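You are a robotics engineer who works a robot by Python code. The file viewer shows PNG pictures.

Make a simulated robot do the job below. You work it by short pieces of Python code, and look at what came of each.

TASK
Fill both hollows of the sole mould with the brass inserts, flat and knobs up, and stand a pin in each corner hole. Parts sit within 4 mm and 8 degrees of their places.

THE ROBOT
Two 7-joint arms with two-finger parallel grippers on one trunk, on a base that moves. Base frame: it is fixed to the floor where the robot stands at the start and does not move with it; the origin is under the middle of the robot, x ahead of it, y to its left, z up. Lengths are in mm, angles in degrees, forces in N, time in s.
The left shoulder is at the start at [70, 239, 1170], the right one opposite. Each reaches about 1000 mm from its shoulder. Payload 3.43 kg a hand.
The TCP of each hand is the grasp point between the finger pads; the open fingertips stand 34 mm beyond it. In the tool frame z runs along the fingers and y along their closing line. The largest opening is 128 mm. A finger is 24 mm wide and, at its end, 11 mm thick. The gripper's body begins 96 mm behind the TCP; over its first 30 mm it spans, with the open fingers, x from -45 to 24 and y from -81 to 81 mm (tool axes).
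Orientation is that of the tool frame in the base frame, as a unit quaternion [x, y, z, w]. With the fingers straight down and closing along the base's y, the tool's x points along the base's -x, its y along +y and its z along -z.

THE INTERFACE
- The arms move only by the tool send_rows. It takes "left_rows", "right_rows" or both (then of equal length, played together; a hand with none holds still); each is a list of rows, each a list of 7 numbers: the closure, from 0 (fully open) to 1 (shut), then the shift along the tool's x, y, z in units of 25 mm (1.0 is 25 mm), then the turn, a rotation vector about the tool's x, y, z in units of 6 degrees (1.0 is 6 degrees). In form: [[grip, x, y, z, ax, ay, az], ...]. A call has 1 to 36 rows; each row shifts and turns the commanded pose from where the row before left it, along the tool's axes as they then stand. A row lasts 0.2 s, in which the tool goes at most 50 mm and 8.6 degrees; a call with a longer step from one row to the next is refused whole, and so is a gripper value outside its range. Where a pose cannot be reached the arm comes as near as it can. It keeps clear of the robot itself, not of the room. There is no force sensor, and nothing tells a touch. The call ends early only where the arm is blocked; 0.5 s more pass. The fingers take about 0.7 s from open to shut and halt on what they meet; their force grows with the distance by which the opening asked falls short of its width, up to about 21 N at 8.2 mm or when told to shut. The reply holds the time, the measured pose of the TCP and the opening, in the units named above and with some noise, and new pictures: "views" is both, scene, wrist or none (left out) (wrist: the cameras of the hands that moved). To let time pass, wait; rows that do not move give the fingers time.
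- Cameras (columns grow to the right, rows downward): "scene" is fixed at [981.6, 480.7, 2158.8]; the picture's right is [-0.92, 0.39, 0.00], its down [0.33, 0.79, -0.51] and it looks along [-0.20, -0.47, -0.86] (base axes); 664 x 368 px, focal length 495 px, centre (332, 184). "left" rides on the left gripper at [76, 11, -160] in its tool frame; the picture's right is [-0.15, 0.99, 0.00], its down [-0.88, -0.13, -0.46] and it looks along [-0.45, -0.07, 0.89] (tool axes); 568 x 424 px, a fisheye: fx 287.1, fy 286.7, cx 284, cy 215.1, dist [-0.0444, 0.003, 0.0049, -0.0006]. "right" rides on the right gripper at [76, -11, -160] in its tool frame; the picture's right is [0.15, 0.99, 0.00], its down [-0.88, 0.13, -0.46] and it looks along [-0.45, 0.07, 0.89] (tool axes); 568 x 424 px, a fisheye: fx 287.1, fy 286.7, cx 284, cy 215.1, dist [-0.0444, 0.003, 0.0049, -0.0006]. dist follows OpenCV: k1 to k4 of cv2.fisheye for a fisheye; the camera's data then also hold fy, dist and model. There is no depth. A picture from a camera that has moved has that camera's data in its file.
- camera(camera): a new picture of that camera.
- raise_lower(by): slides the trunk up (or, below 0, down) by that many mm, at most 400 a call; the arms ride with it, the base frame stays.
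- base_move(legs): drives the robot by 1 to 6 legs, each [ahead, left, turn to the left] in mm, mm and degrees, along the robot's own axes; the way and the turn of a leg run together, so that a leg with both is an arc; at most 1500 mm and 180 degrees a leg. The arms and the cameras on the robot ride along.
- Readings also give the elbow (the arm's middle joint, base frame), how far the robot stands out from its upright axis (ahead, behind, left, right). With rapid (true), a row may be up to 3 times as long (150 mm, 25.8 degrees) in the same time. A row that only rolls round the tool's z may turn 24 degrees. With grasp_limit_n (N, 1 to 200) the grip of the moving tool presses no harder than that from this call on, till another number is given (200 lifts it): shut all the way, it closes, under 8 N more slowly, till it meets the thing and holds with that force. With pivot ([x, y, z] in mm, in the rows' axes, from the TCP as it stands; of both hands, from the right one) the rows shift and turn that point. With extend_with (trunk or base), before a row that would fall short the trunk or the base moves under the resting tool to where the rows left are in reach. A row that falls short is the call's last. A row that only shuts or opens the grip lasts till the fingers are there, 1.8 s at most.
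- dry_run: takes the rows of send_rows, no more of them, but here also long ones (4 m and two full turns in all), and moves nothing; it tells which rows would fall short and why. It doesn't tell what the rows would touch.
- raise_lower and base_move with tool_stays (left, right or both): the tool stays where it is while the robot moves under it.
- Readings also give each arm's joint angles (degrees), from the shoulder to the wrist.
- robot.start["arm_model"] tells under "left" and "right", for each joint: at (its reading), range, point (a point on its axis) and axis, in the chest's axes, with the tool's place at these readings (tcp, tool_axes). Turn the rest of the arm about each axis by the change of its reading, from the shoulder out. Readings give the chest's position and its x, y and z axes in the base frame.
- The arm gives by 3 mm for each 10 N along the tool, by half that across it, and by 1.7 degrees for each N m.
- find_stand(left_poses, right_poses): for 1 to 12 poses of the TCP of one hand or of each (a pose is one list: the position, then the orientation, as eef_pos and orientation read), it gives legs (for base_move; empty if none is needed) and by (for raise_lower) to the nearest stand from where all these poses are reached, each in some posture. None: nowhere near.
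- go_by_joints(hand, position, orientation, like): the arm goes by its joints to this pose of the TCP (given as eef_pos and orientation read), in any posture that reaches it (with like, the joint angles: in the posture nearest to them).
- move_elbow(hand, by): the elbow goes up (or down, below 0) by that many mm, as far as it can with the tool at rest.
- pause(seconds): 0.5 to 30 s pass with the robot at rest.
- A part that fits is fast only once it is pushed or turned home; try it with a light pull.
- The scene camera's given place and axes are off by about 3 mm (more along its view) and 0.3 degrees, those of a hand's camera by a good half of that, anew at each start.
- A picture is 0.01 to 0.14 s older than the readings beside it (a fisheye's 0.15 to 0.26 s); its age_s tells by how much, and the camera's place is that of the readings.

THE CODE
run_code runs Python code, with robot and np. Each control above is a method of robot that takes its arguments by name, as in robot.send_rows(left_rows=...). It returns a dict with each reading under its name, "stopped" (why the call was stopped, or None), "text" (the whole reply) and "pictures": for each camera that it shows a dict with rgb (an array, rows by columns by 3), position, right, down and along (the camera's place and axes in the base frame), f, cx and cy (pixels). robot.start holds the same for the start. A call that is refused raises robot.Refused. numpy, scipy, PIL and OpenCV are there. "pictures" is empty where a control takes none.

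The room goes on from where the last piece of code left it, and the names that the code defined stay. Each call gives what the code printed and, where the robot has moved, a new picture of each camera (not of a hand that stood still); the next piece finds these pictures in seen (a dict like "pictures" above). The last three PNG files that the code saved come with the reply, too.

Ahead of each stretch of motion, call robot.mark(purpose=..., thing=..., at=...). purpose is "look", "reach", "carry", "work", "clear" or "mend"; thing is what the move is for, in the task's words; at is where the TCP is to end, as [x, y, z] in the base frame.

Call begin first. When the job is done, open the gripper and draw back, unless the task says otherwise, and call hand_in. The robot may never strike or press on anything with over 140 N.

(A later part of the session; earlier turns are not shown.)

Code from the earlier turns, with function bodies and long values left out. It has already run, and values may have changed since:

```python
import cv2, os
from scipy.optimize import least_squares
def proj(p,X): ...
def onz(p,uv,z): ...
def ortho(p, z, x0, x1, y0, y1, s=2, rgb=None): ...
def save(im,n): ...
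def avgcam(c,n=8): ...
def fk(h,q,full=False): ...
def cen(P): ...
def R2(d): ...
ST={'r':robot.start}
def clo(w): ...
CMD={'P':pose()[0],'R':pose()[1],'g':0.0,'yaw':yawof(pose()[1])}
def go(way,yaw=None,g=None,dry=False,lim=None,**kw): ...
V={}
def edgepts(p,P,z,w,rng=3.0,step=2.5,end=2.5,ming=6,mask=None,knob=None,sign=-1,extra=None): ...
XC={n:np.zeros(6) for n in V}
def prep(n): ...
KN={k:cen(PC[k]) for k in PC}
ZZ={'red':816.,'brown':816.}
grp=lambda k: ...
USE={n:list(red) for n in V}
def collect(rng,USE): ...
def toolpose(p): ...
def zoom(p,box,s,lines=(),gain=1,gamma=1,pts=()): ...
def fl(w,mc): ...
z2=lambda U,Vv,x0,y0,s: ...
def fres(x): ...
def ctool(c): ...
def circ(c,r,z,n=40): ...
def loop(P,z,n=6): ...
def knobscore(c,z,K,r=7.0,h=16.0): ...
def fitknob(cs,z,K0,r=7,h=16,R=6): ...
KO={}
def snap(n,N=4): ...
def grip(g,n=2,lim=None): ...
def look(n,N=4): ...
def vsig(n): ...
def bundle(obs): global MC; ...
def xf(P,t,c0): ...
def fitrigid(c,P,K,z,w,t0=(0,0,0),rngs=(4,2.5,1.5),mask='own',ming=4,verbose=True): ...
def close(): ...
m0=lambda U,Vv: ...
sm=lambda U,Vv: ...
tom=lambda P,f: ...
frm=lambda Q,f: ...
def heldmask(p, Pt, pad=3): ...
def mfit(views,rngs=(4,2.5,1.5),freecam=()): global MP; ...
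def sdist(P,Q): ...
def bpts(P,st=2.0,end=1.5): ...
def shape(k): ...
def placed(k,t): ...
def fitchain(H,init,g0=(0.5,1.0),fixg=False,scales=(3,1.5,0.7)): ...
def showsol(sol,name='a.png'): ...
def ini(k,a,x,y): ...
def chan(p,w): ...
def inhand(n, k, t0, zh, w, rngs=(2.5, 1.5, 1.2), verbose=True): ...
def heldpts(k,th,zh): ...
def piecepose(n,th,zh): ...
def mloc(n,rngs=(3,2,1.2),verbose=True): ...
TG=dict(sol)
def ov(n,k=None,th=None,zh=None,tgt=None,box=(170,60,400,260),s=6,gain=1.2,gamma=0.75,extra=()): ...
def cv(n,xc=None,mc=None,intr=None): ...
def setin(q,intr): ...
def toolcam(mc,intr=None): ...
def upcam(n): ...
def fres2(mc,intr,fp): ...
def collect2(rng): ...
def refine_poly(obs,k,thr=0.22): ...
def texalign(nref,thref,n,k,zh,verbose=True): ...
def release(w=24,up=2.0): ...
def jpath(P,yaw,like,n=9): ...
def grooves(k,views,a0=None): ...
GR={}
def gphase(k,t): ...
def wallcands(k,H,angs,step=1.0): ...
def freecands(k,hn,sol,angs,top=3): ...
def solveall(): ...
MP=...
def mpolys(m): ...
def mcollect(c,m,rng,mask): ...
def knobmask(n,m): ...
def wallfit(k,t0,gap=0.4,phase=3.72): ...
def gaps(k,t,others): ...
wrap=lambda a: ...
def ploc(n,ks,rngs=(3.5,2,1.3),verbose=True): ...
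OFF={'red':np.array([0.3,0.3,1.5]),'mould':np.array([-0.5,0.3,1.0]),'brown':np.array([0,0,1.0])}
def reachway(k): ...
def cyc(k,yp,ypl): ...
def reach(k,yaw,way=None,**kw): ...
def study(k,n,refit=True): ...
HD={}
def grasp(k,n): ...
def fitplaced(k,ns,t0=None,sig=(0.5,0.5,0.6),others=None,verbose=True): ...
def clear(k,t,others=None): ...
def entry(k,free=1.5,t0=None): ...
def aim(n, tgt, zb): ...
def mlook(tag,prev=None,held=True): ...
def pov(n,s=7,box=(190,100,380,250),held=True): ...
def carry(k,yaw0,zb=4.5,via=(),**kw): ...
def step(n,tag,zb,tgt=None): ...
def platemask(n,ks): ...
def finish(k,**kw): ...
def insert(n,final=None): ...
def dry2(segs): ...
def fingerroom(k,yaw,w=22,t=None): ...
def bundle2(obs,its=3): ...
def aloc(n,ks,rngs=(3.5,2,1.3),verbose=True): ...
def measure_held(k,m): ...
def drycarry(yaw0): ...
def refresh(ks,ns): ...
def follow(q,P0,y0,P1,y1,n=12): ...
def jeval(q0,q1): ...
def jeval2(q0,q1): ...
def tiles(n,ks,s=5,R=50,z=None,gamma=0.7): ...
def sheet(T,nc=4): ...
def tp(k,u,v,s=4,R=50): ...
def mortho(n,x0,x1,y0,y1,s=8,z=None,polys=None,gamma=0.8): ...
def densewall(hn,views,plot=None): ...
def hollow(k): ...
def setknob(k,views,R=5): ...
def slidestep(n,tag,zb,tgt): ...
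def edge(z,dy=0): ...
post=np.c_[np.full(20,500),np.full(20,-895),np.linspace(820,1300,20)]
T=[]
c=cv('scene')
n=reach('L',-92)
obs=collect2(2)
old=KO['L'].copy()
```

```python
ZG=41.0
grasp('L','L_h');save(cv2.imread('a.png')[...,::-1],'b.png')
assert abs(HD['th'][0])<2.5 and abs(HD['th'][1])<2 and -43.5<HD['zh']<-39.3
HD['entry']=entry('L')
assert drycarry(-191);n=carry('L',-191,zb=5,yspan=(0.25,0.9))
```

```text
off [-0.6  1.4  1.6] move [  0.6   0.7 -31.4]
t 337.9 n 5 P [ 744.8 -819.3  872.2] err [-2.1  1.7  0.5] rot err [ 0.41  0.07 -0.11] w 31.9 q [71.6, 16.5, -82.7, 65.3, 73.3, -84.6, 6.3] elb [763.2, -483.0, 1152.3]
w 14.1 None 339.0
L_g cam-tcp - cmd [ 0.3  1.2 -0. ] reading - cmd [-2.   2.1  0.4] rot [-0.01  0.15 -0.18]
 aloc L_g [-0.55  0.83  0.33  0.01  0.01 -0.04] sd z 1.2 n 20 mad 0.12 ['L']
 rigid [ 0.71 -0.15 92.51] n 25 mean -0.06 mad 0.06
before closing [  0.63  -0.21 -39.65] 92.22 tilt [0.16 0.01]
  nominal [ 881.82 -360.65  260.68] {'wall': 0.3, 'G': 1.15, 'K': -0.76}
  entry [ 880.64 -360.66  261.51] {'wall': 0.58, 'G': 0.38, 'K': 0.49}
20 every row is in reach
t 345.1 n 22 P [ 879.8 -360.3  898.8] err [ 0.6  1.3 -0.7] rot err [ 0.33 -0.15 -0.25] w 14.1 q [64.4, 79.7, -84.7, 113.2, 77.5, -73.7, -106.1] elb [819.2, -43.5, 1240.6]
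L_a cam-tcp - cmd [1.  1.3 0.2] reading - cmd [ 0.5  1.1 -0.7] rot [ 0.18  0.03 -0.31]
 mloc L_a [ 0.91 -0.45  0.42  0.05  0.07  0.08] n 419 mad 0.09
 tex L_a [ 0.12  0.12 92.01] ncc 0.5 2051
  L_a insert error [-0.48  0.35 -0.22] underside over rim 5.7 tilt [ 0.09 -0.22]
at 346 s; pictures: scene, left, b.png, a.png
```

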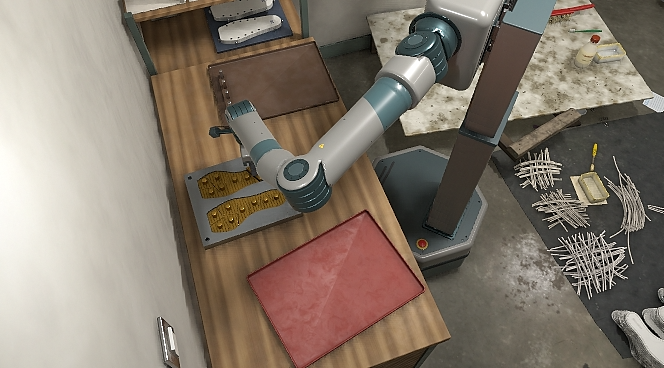

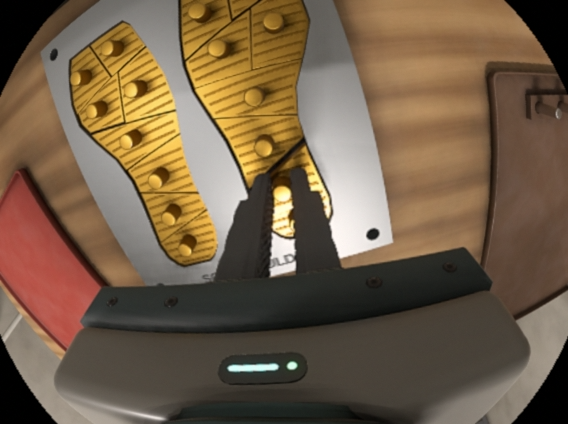

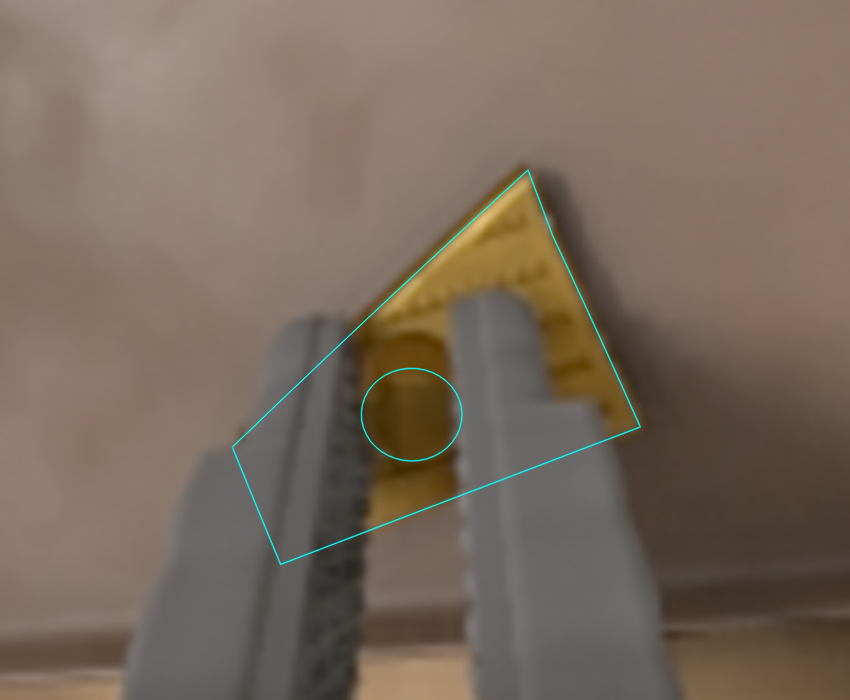

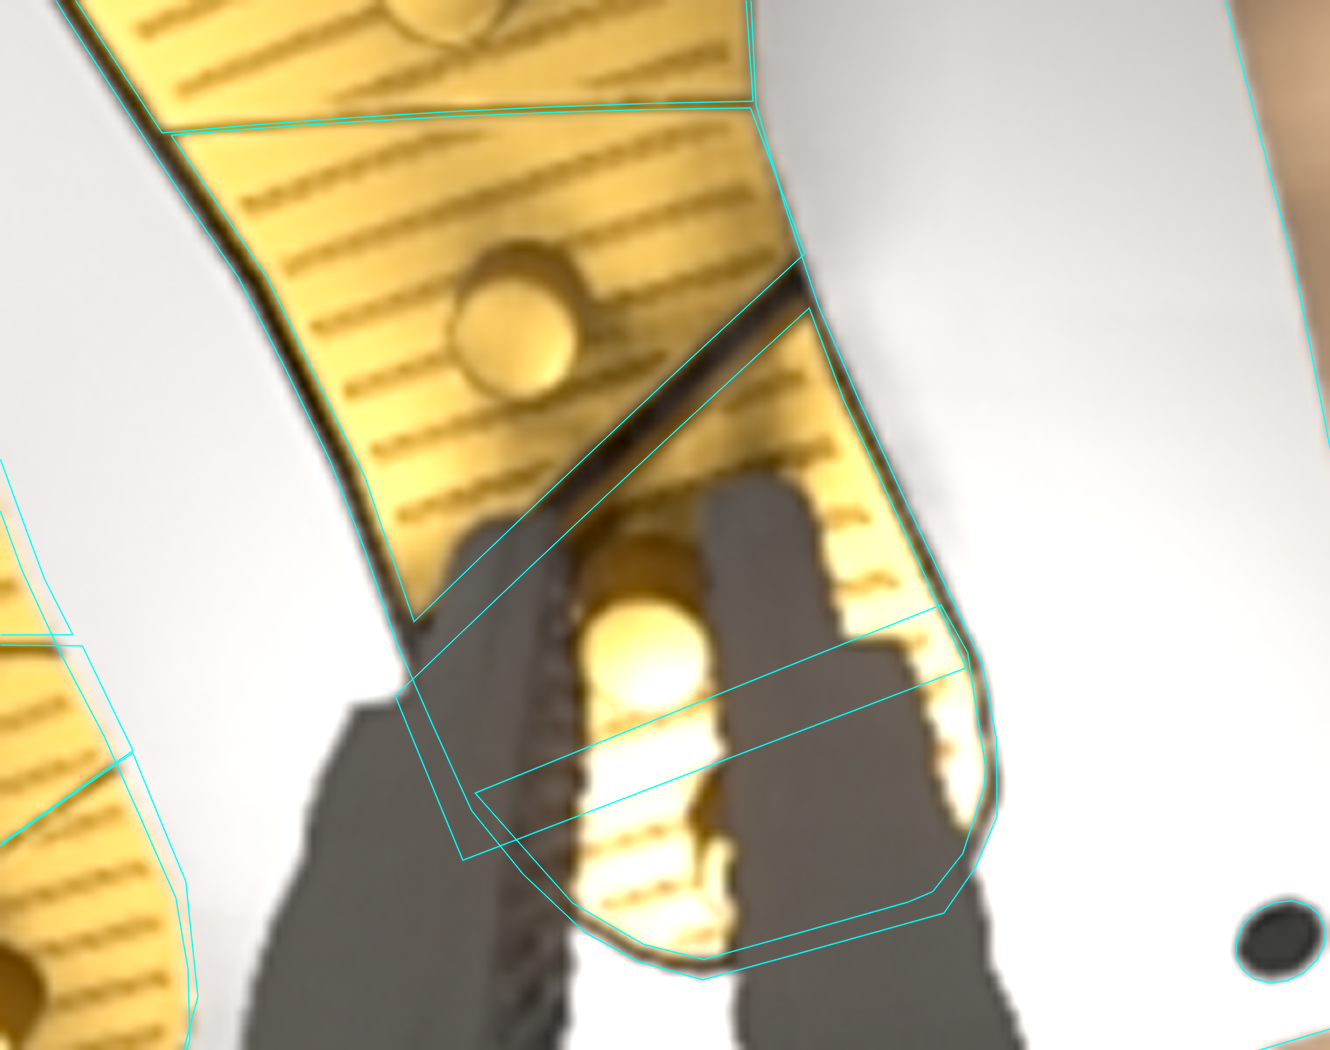

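```python
HD['zh']-=0.9;HD['th']=HD['th']+[0.34,-0.05,-0.15];HD['ref']=n;HD['tex']=np.zeros(3);E2=HD['entry'].copy()
n=step(n,'_a2',-2.8,E2)
if HD['zb']<-1.7 and np.abs(HD['tex'][:2]).max()<0.6:
    n=slidestep(n,'_b',-7.8,E2)
    if HD['zb']<-6.6 and np.abs(HD['tex'][:2]).max()<0.7: n=step(n,'_c',-13.6,E2)
```

```text
L_a insert error [-0.81  0.47 -0.37] underside over rim 4.8 tilt [ 0.09 -0.22]
L_a2 cam-tcp - cmd [ 0.9 -0.7 -0.9] reading - cmd [ 1.1 -0.7 -1. ] rot [ 0.11 -0.02 -0.66]
 mloc L_a2 [1.92 0.69 0.7  0.13 0.1  0.07] n 406 mad 0.09
 tex L_a2 [ 1.08 -0.25 92.42] ncc 0.98 2037
  L_a2 insert error [ 0.82 -0.52 -0.37] underside over rim -3.6 tilt [ 0.08 -0.24]
  L_a2 insert error [ 0.82 -0.52 -0.37] underside over rim -3.6 tilt [ 0.08 -0.24]
L_b cam-tcp - cmd [1.3 1.4 1.1] reading - cmd [0.4 1.4 0.5] rot [ 0.2   0.07 -0.56]
 mloc L_b [ 1.67 -1.4  -0.64  0.12  0.08  0.07] n 403 mad 0.09
 tex L_b [ 1.13 -0.11 92.54] ncc 0.97 2037
  L_b insert error [ 0.21 -0.05  0.1 ] underside over rim -7.1 tilt [ 0.16 -0.32]
  L_b insert error [ 0.21 -0.05  0.1 ] underside over rim -7.1 tilt [ 0.16 -0.32]
t 350.3 n 3 P [ 881.4 -362.1  882.8] err [ 2.4 -0.6  1.6] rot err [ 0.23 -0.02 -0.42] w 14.1 q [66.7, 78.9, -89.5, 111.9, 76.9, -71.2, -105.5] elb [820.0, -51.0, 1238.7]
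L_c cam-tcp - cmd [2.5 1.1 1.9] reading - cmd [ 2.4 -0.6  1.6] rot [ 0.23  0.07 -0.44]
 mloc L_c [ 0.66 -0.88 -0.77  0.11  0.09  0.04] n 391 mad 0.1
 tex L_c [ 1.13 -0.3  92.32] ncc 0.91 2037
  L_c insert error [0.2  0.25 0.09] underside over rim -12.9 tilt [ 0.16 -0.34]
at 351 s; pictures: scene, left, a.png
```

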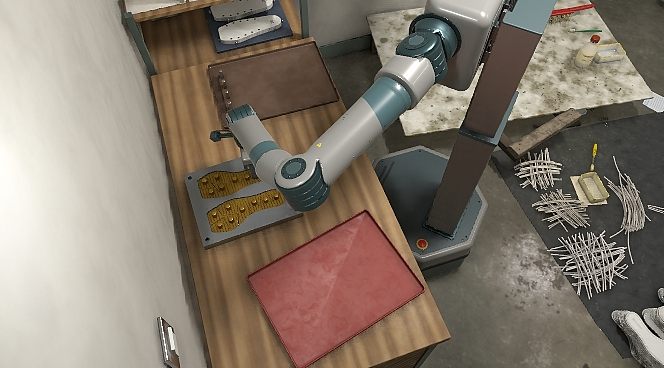

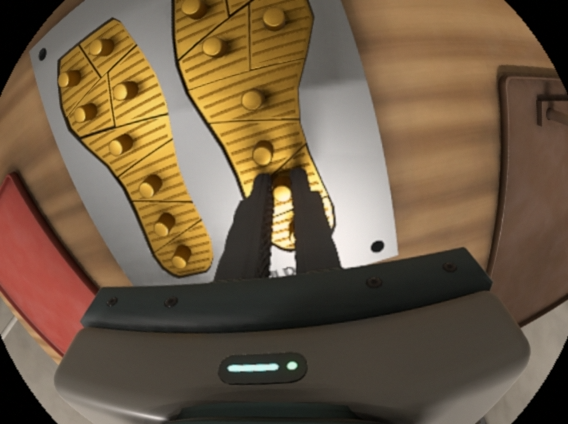

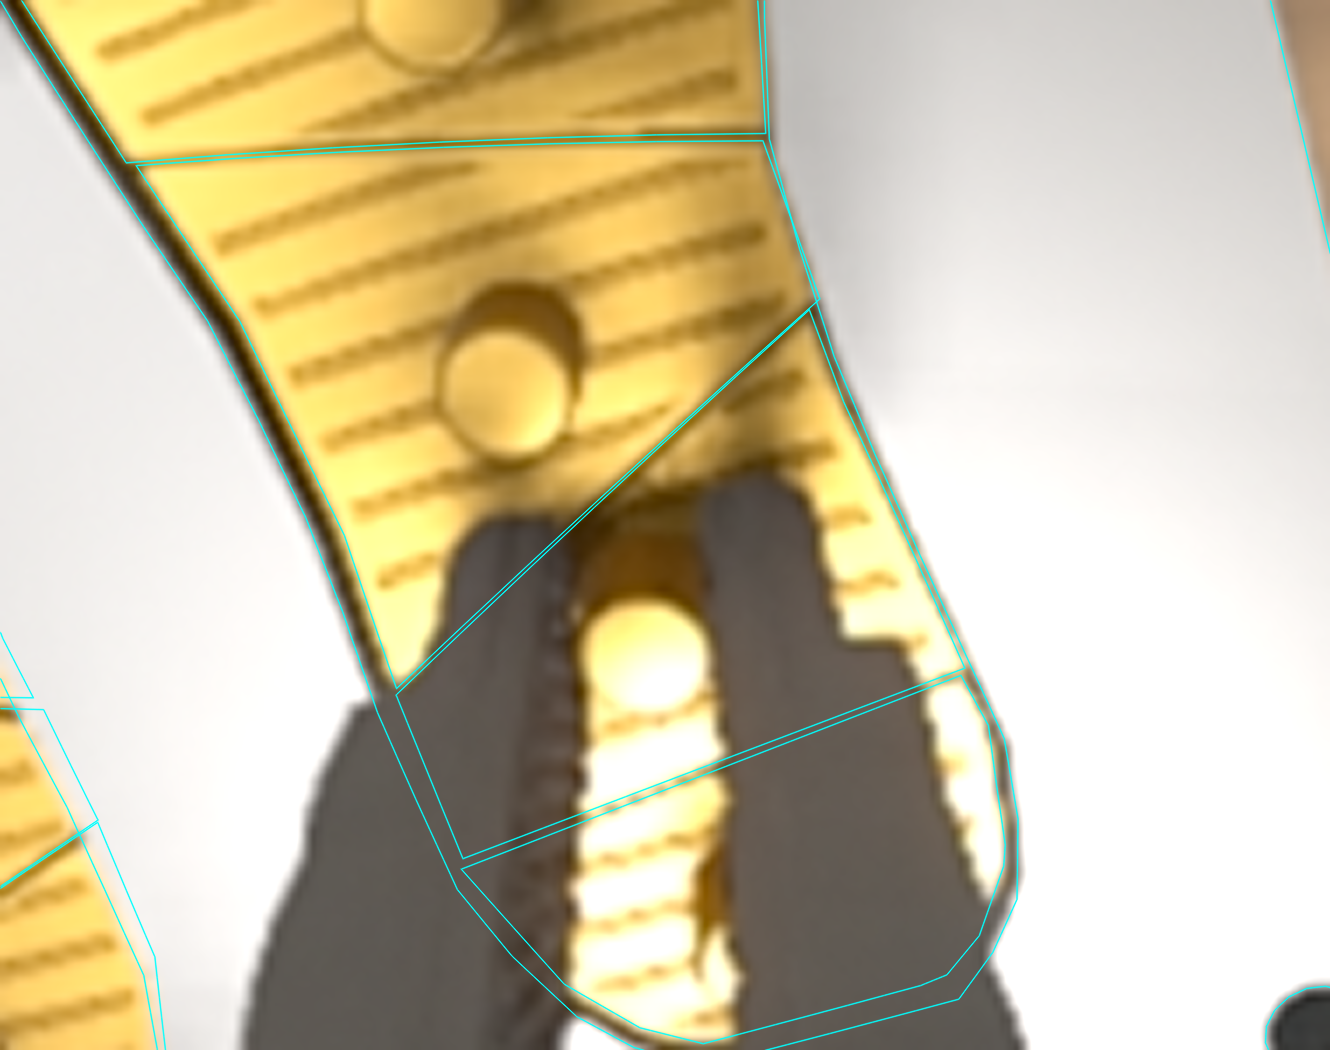

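```python
n=finish('L',w=21)
def crop(v,c0,r=60,s=6,**kw):
    u,w=int(c0[0]),int(c0[1]);p=V[v];im=np.pad(p['rgb'],((r,r),(r,r),(0,0)));return zoom({'rgb':im},(u,w,u+2*r,w+2*r),s,**kw)
save(np.vstack([zoom(V['J_h'],(310,60,510,220),7,gamma=0.7),zoom(V['K_h'],(240,0,440,120),7,gamma=0.7)]),'a.png')
save(np.hstack([zoom(V['L_h'],(370,0,460,170),7,gamma=0.7),zoom(V['L_g'],(390,0,480,170),7,gamma=0.7)]),'c.png')
```

```text
w 21.0 None
t 353.1 n 4 P [ 880.1 -361.1  936.4] err [ 1.1  0.4 -1.6] rot err [ 0.35  0.08 -0.31] w 21.0 q [70.6, 81.1, -85.6, 115.0, 80.9, -78.0, -106.0] elb [817.7, -38.4, 1250.5]
L_d cam-tcp - cmd [ 2.  -1.1  0.7] reading - cmd [ 0.8  0.3 -1.5] rot [ 0.25  0.1  -0.37]
 mloc L_d [ 0.53  1.33 -0.96  0.07  0.09 -0.03] n 465 mad 0.11
at 354 s; pictures: scene, left, b.png, a.png, c.png
```

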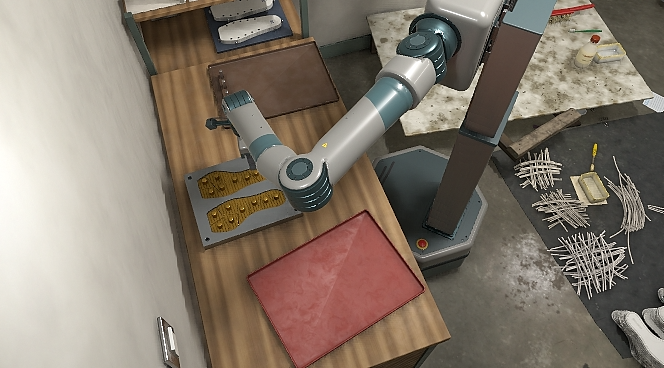

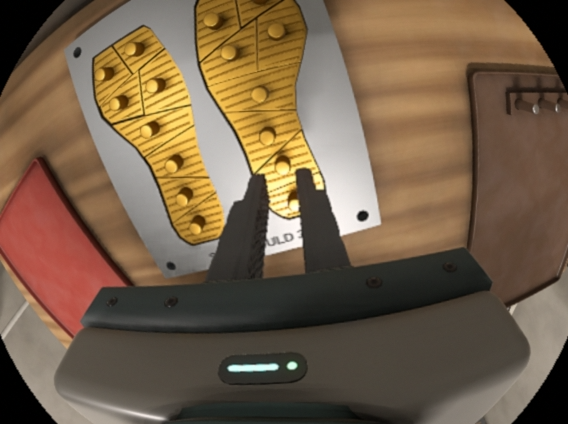

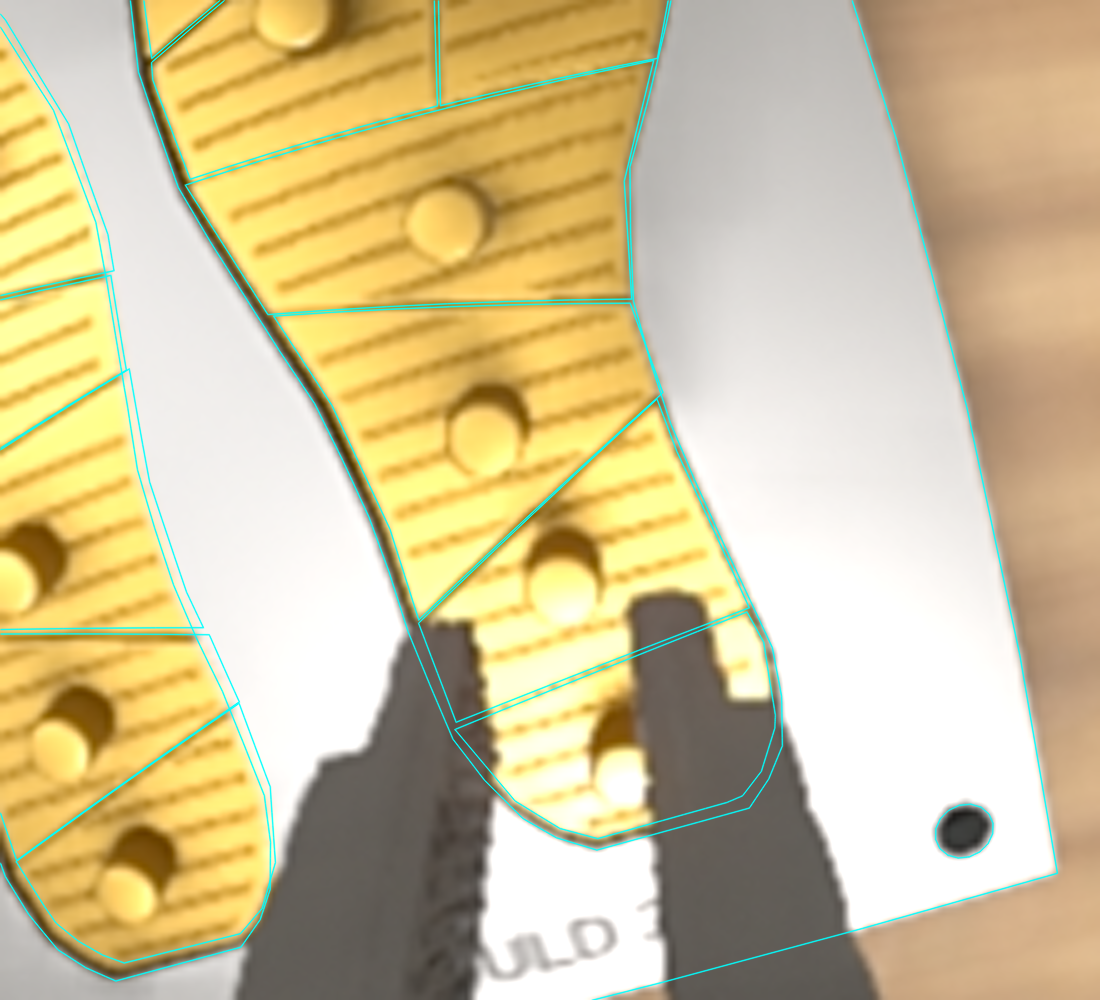

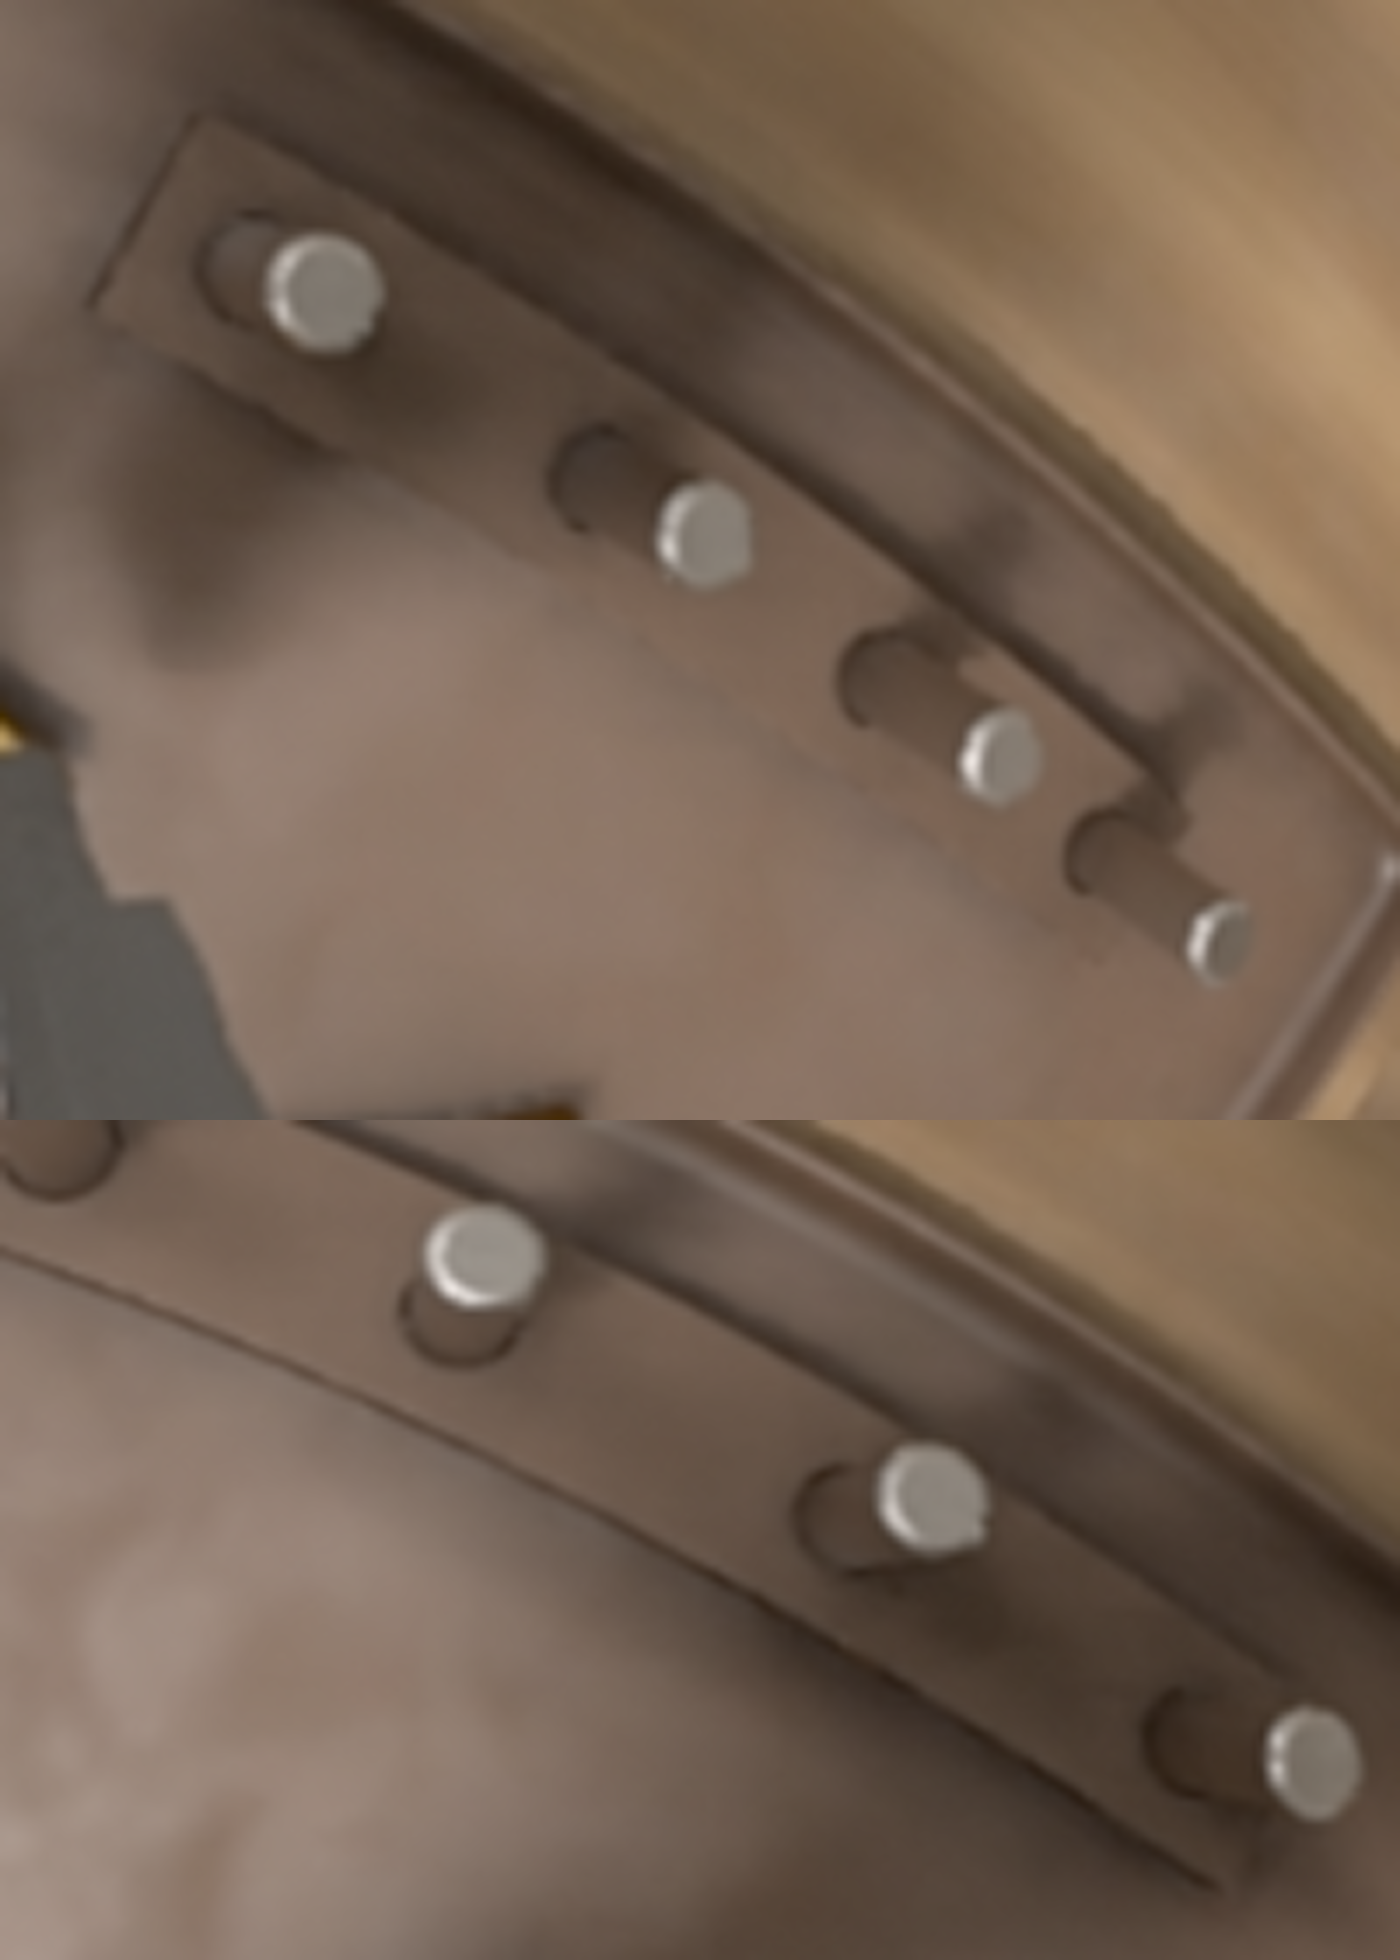

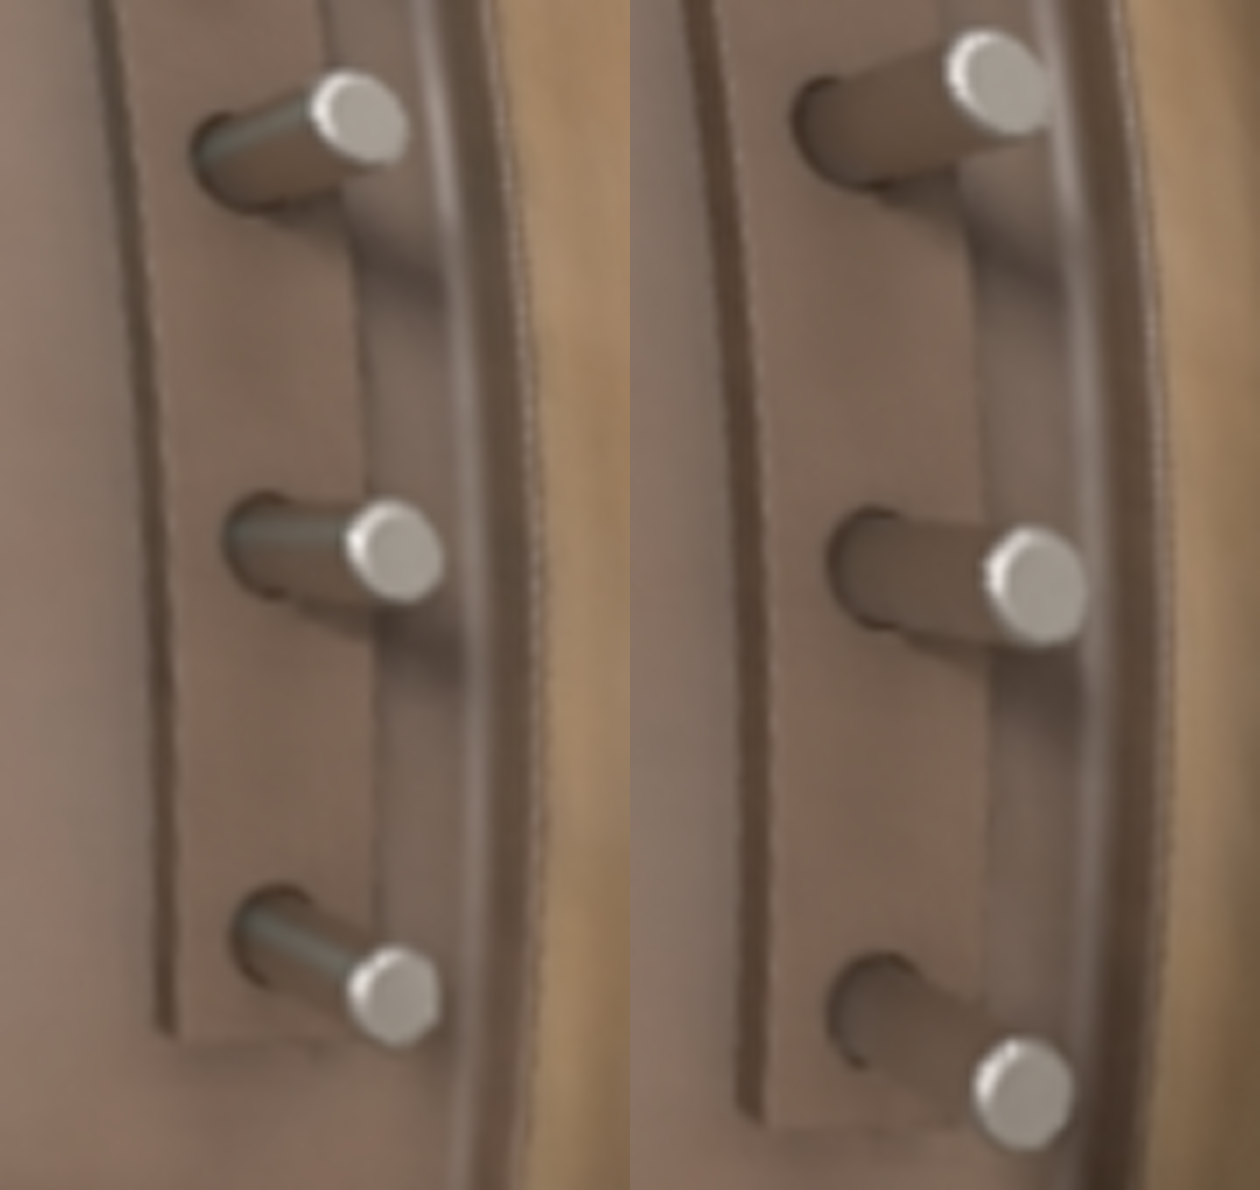

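```python
zz=lambda x0,y0,u,v,s=7:(x0+(u+.5)/s-.5,y0+(v+.5)/s-.5)
ob={0:{'J_h':zz(310,60,325,293)},
1:{'J_h':zz(310,60,705,535),'K_h':zz(240,0,485,135),'L_h':zz(370,0,360,118),'L_g':zz(390,0,368,82)},
2:{'J_h':zz(310,60,1000,757),'K_h':zz(240,0,932,377),'L_h':zz(370,0,395,552),'L_g':zz(390,0,406,587)},
3:{'J_h':zz(310,60,1220,942),'K_h':zz(240,0,1313,643),'L_h':zz(370,0,395,997),'L_g':zz(390,0,394,1094)}}
PIN={}
for i in(1,2,3):
    f=lambda X:np.concatenate([proj(cv(v),X)-np.array(u) for v,u in ob[i].items()])
    s=least_squares(f,[885,-700,865.]);PIN[i]=s.x;print(i,s.x.round(1),s.fun.round(1))
zt=np.mean([PIN[i][2] for i in(1,2,3)]);PIN[0]=onz(cv('J_h'),np.array(ob[0]['J_h']),zt);print(PIN[0].round(1))
```

```text
1 [ 870.6 -704.1  865.7] [ 0.1 -0.   0.  -0.1 -0.3  0.4  0.  -0.4]
2 [ 866.1 -754.   865.7] [ 0.3 -0.1  0.2  0.1 -0.2  0.4 -0.  -0.6]
3 [ 861.5 -803.6  866.2] [ 0.4  0.2  0.2 -0.3 -0.1  0.  -0.3 -0.2]
[ 874.8 -654.4  865.9]
at 354 s; pictures: none, as the robot has not moved
```

```python
HO={k:cen(mpolys(MP)[k]) for k in('hNL','hNR','hFL','hFR')};print(HO,MP[-3:])
T=[]
for v,h in[('P_c','hFL'),('P_d','hFL'),('N_c','hFL'),('N_d','hFL'),('O_c','hFR'),('O_d','hFR'),('J_c','hFL'),('L_c','hNR')]+[(v,h) for h in('hNL','hNR') for v in sorted([v for v in V if v[-2:] in('_c','_d','_a') or v in('M1','M2','M5')],key=lambda v:np.linalg.norm(cv(v)['position'][:2]-HO[h]))[:2]]:
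    c=cv(v);x,y=HO[h];R=12;s=14;im=ortho(c,MP[3],x-R,x+R,y-R,y+R,s);im=(255*(np.clip(im,0,255)/255)**0.7).astype(np.uint8).copy()
    f=lambda P:np.round(np.c_[(y+R-P[:,1])*s-.5,(x+R-P[:,0])*s-.5]*16).astype(np.int32)
    for d,col in((0,(0,255,255)),(20,(255,0,255))):
        Q=onz(c,proj(c,circ(HO[h],6.2,MP[3]-d)),MP[3])[:,:2]
        for q in f(Q)[::2]: cv2.circle(im,tuple(q.tolist()),12,col,-1,cv2.LINE_AA,4)
    cv2.putText(im,v+' '+h,(5,20),0,0.6,(255,0,0),2);T.append(im)
save(sheet(T,4),'a.png')
WG=(0.33,0.33,0.33);WS=(0,0,1)
def fitdisc(views,c0,z,r0,w=WS,sign=-1,rng=1.5,fitz=False,verbose=True,masks=None,ming=5):
    x=np.r_[c0[:2],r0,z]
    for it in range(3):
        ob=[]
        for v in views:
            c=cv(v) if isinstance(v,str) else v
            if isinstance(v,str): chan(V[v],w);c=cv(v)
            E=edgepts(c,circ(x,x[2],0,25)[:-1,:2],x[3],w,rng=rng,mask=c['mask'] if masks is None else masks,sign=sign,ming=ming,step=1.0,end=0.8)
            if len(E): ob.append((c,E))
        def rr(x): return np.concatenate([(np.linalg.norm(onz(c,E[:,1:3],x[3])[:,:2]-x[:2],axis=1)-x[2])*E[:,3] for c,E in ob])
        x=least_squares(lambda y:np.r_[rr(y),(y[3]-z)*(0.01 if fitz else 100)],x,loss='soft_l1',f_scale=0.3).x
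    if verbose: print('disc',x.round(2),'n',len(rr(x)),'mad',np.median(abs(rr(x))).round(2))
    return x
for i,vs_ in((0,['J_h']),(1,['J_h','K_h','L_h']),(2,['J_h','K_h','L_h','L_g']),(3,['J_h','K_h','L_h','L_g'])): fitdisc(vs_,PIN[i],865.8,5.5,fitz=i>0)
```

```text
{'hNL': array([ 809.955, -195.863]), 'hNR': array([ 803.739, -419.44 ]), 'hFL': array([1081.435, -203.411]), 'hFR': array([1075.219, -426.988])} [135.792 111.832   6.195]
disc [ 874.95 -654.4     5.88  865.8 ] n 48 mad 0.1
disc [ 870.57 -703.91    5.58  866.26] n 144 mad 0.22
disc [ 866.01 -753.81    5.63  866.29] n 192 mad 0.22
disc [ 861.5  -803.43    5.73  866.52] n 176 mad 0.26
at 354 s; pictures: a.png
```

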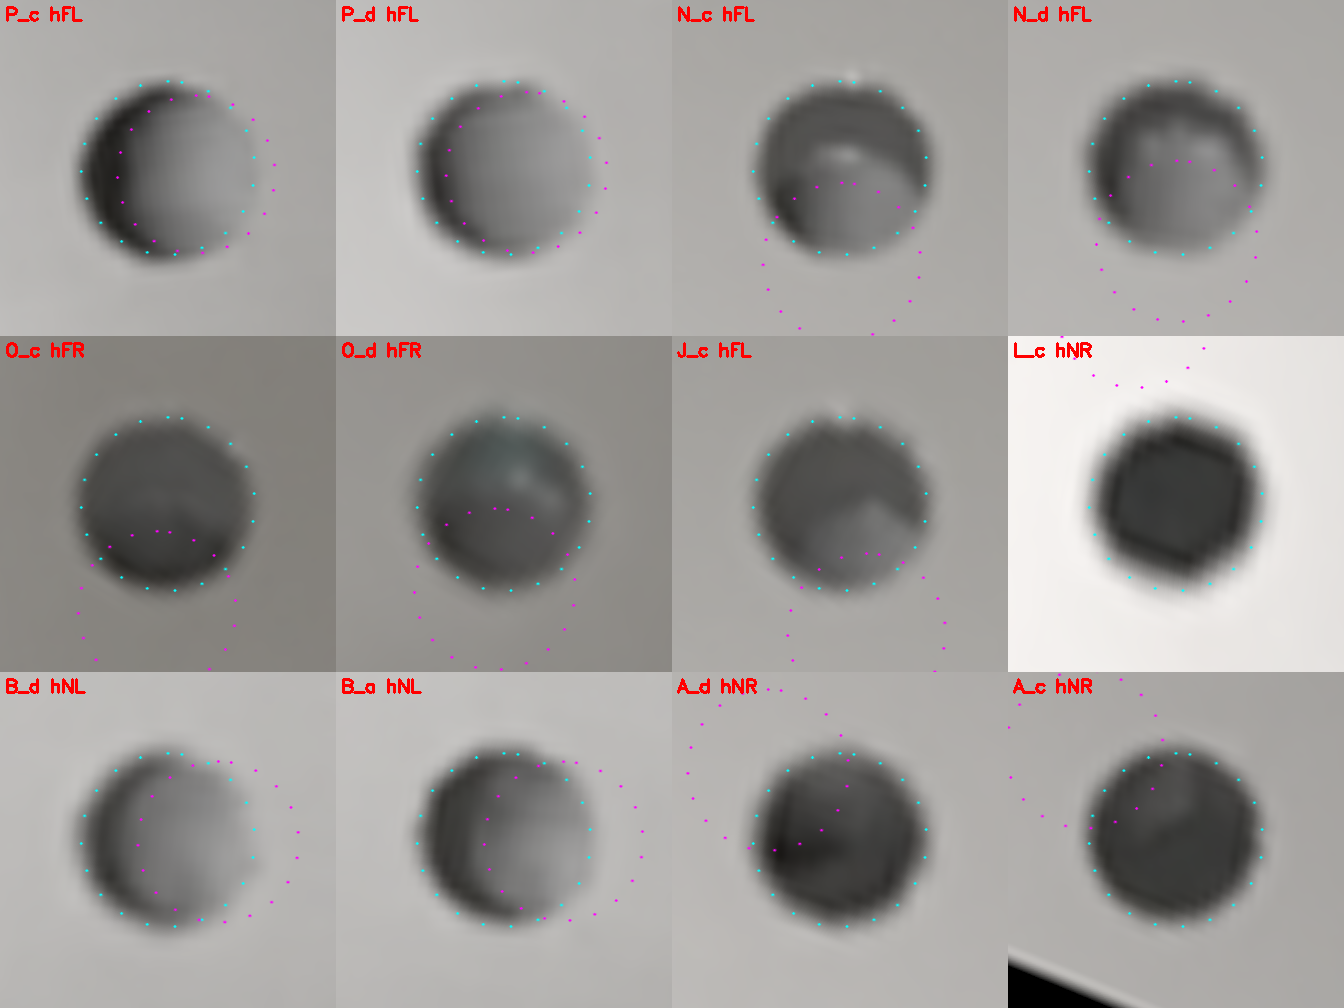

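```python
p,_=avgcam('scene',8);V['scene2']=p;XC['scene2']=XC['scene'];c=cv('scene2')
q=np.array(ST['r']['left_joint angles']);C=np.array(ST['r']['chest axes']).T;P_,R_,pts,axs=fk('left',q,True);pts=pts@C.T+ST['r']['chest position'];axs=axs@C.T
W=pts[5];a6=axs[5];print(W.round(),a6.round(2),pts[3].round(),axs[4].round(2))
def ring(c0,a,r,n=40):
    u=np.cross(a,[0,0,1.]) if abs(a[2])<0.9 else np.cross(a,[1.,0,0]);u/=np.linalg.norm(u);v=np.cross(a,u);t=np.linspace(0,2*np.pi,n)[:,None];return c0+r*(np.cos(t)*u+np.sin(t)*v)
im1=zoom(c,(190,70,290,170),9,gamma=0.7);im2=zoom(c,(190,70,290,170),9,[proj(c,ring(W+a6*s,a6,40)) for s in(-40,40)]+[proj(c,np.array([W,W-[0,0,181]]))],gamma=0.7)
save(np.hstack([im1,im2]),'a.png')
def wl(z,dx=0): y=np.linspace(-880,300,30);return np.c_[1148+0.075*(y+231)+dx,y,np.full(30,z)]
save(zoom(c,(100,0,300,368),4,[proj(c,wl(820)),proj(c,wl(820,15))],gamma=0.8),'b.png')
```

```text
[ 880. -358. 1173.] [-1.   -0.09  0.  ] [ 818.  -34. 1248.] [-0.09  0.97  0.21]
at 354 s; pictures: a.png, b.png
```

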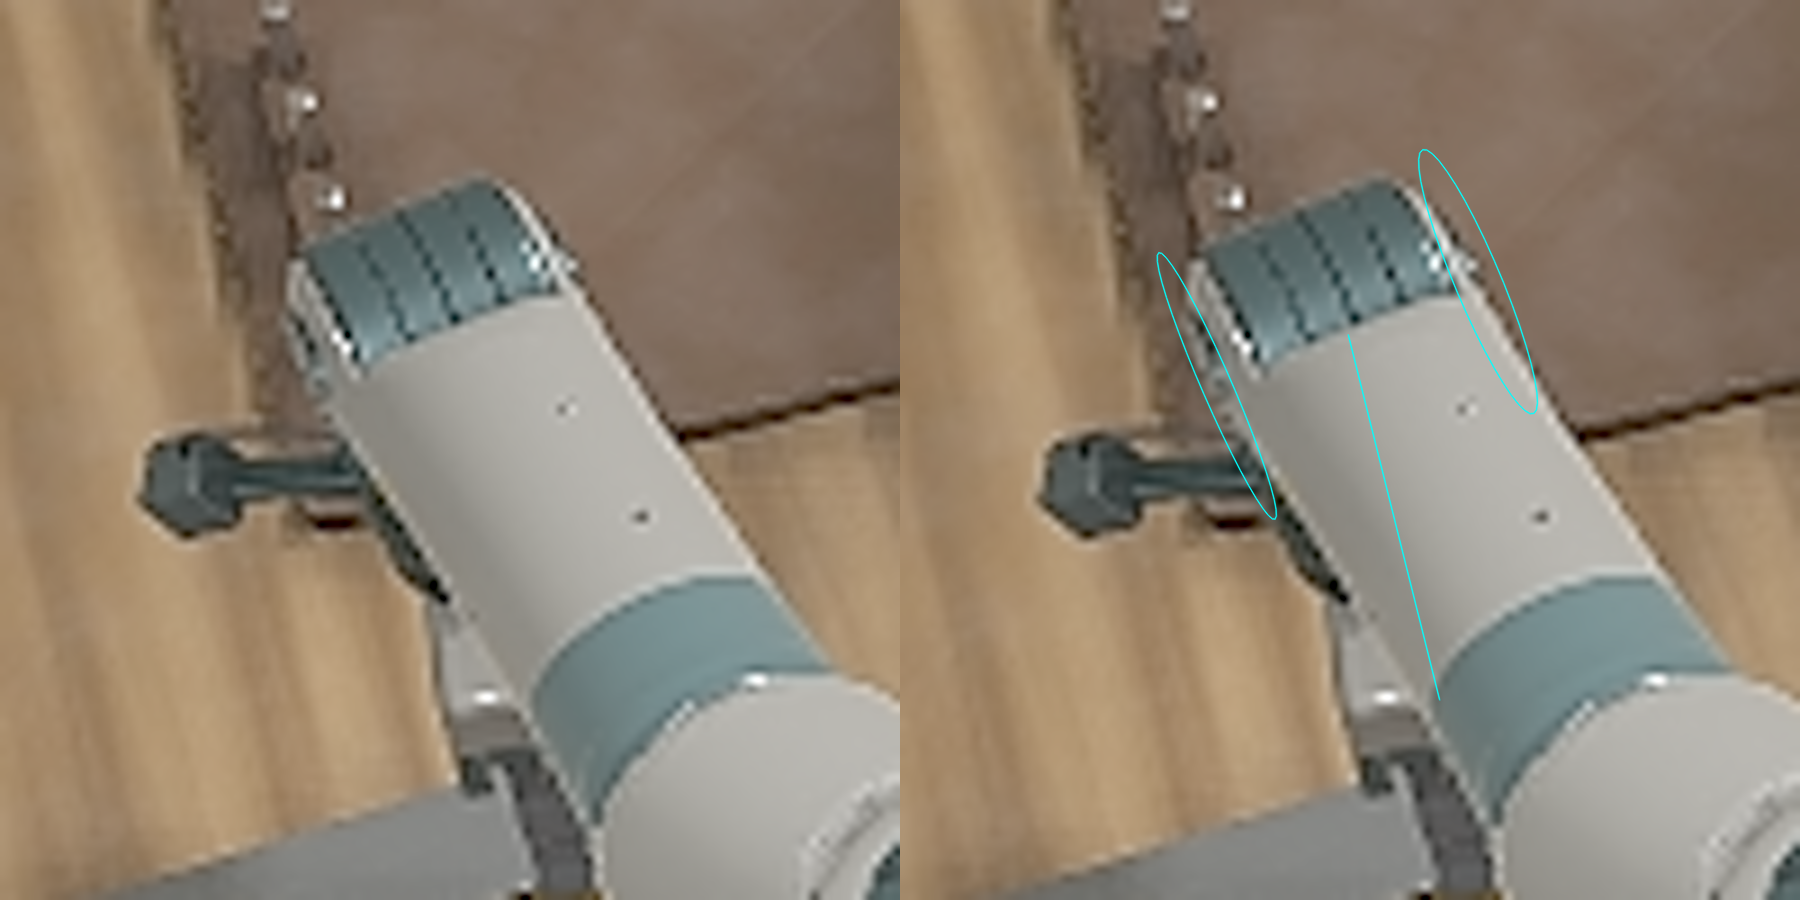

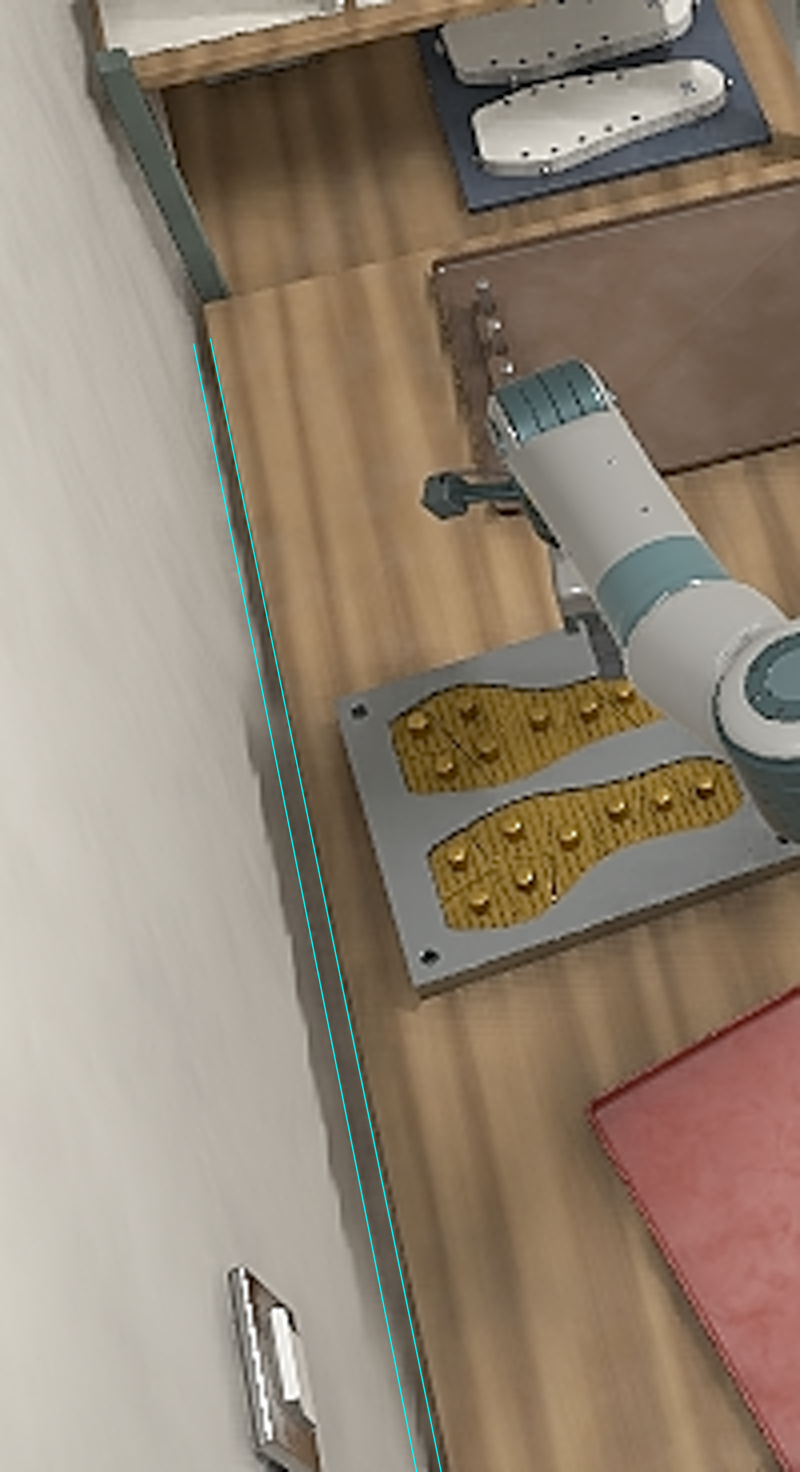

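```python
PIN={0:np.array([874.95,-654.35,866.2]),1:np.array([870.55,-703.95,866.2]),2:np.array([866.03,-753.8,866.2]),3:np.array([861.5,-803.5,866.2])}
INHOLD=[0,1,2,3];RP=5.75;ZP=950;GD=18.0
HN={'hNL':'near left','hNR':'near right','hFL':'far left','hFR':'far right'}
def pinloc(n,idx,rngs=(3,1.6,1.2),verbose=True):
    p=V[n];chan(p,WS);x=XC[n].copy();sg=np.array([2,2,1.2,.12,.12,.2])
    for rng in rngs:
        c=cv(n,x);ob={}
        for i in idx:
            E=edgepts(c,circ(PIN[i],RP,0,25)[:-1,:2],PIN[i][2],WS,rng=rng,mask=p['mask'],sign=-1,ming=5,step=1.0,end=0.8)
            if len(E)>8: ob[i]=E
        def rr(x):
            c=cv(n,x[:6]);return np.concatenate([(np.linalg.norm(onz(c,E[:,1:3],PIN[i][2])[:,:2]-PIN[i][:2],axis=1)-RP-x[6])*E[:,3] for i,E in ob.items()])
        def f(x): r=rr(x)/0.7;return np.r_[r/(1+(r/0.7)**2)**0.35,x[:6]/sg,x[6]/0.3]
        s=least_squares(f,np.r_[x,0],max_nfev=10);x=s.x[:6]
    XC[n]=x;r=rr(s.x);sd=np.sqrt(np.diag(np.linalg.inv(s.jac.T@s.jac)))
    if verbose: print(' pinloc',n,s.x.round(2),'sd z',sd[2].round(2),'n',len(r),'mad',np.median(abs(r)).round(2),list(ob))
def pinov(n,box=(200,60,400,230),s=6):
    c=cv(n);return zoom(c,box,s,[proj(c,circ(PIN[i],6,PIN[i][2])) for i in INHOLD],gamma=0.7)
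def pinreach(i,yaw,**kw):
    robot.mark(purpose='reach',thing='pin',at=[*PIN[i][:2].round(),round(PIN[i][2]-GD+36.6)])
    K=np.r_[PIN[i][:2],PIN[i][2]+49]-OFF['brown']*[1,1,0]
    go([np.r_[K[:2],max(CMD['P'][2],940)],K],yaw,clo(30),**{'vmax':40,'yspan':(0,0.85),'gspan':(0,0.2),'rad':25,**kw})
    n='p%d_h'%i;look(n,6);pinloc(n,INHOLD);save(pinov(n,(130,30,470,260),4),'a.png');return n
OFF['brown']=np.array([1.0,1.2,0.8])
dry2([([(*PIN[0][:2],940),(*PIN[0][:2],885)],-185,{}),([(*PIN[0][:2],ZP),(*HO['hNL'],ZP),(*HO['hNL'],892)],-185,{})])
n=pinreach(0,-185)
```

```text
[7, 18] every row is in reach
t 356.7 n 11 P [ 872.9 -655.4  915.6] err [-1.1  0.2  0.4] rot err [ 0.12  0.11 -0.27] w 30.2 q [74.7, 41.8, -84.9, 83.1, 79.3, -83.5, -94.0] elb [847.8, -320.5, 1195.1]
p0_h cam-tcp - cmd [ 0.8 -0.4  2.1] reading - cmd [ 1.2 -0.1 -0.3] rot [ 0.21  0.15 -0.41]
 pinloc p0_h [ 0.12  0.29 -1.    0.01 -0.02 -0.18 -0.54] sd z 0.38 n 192 mad 0.16 [0, 1, 2, 3]
at 357 s; pictures: scene, left, a.png
```

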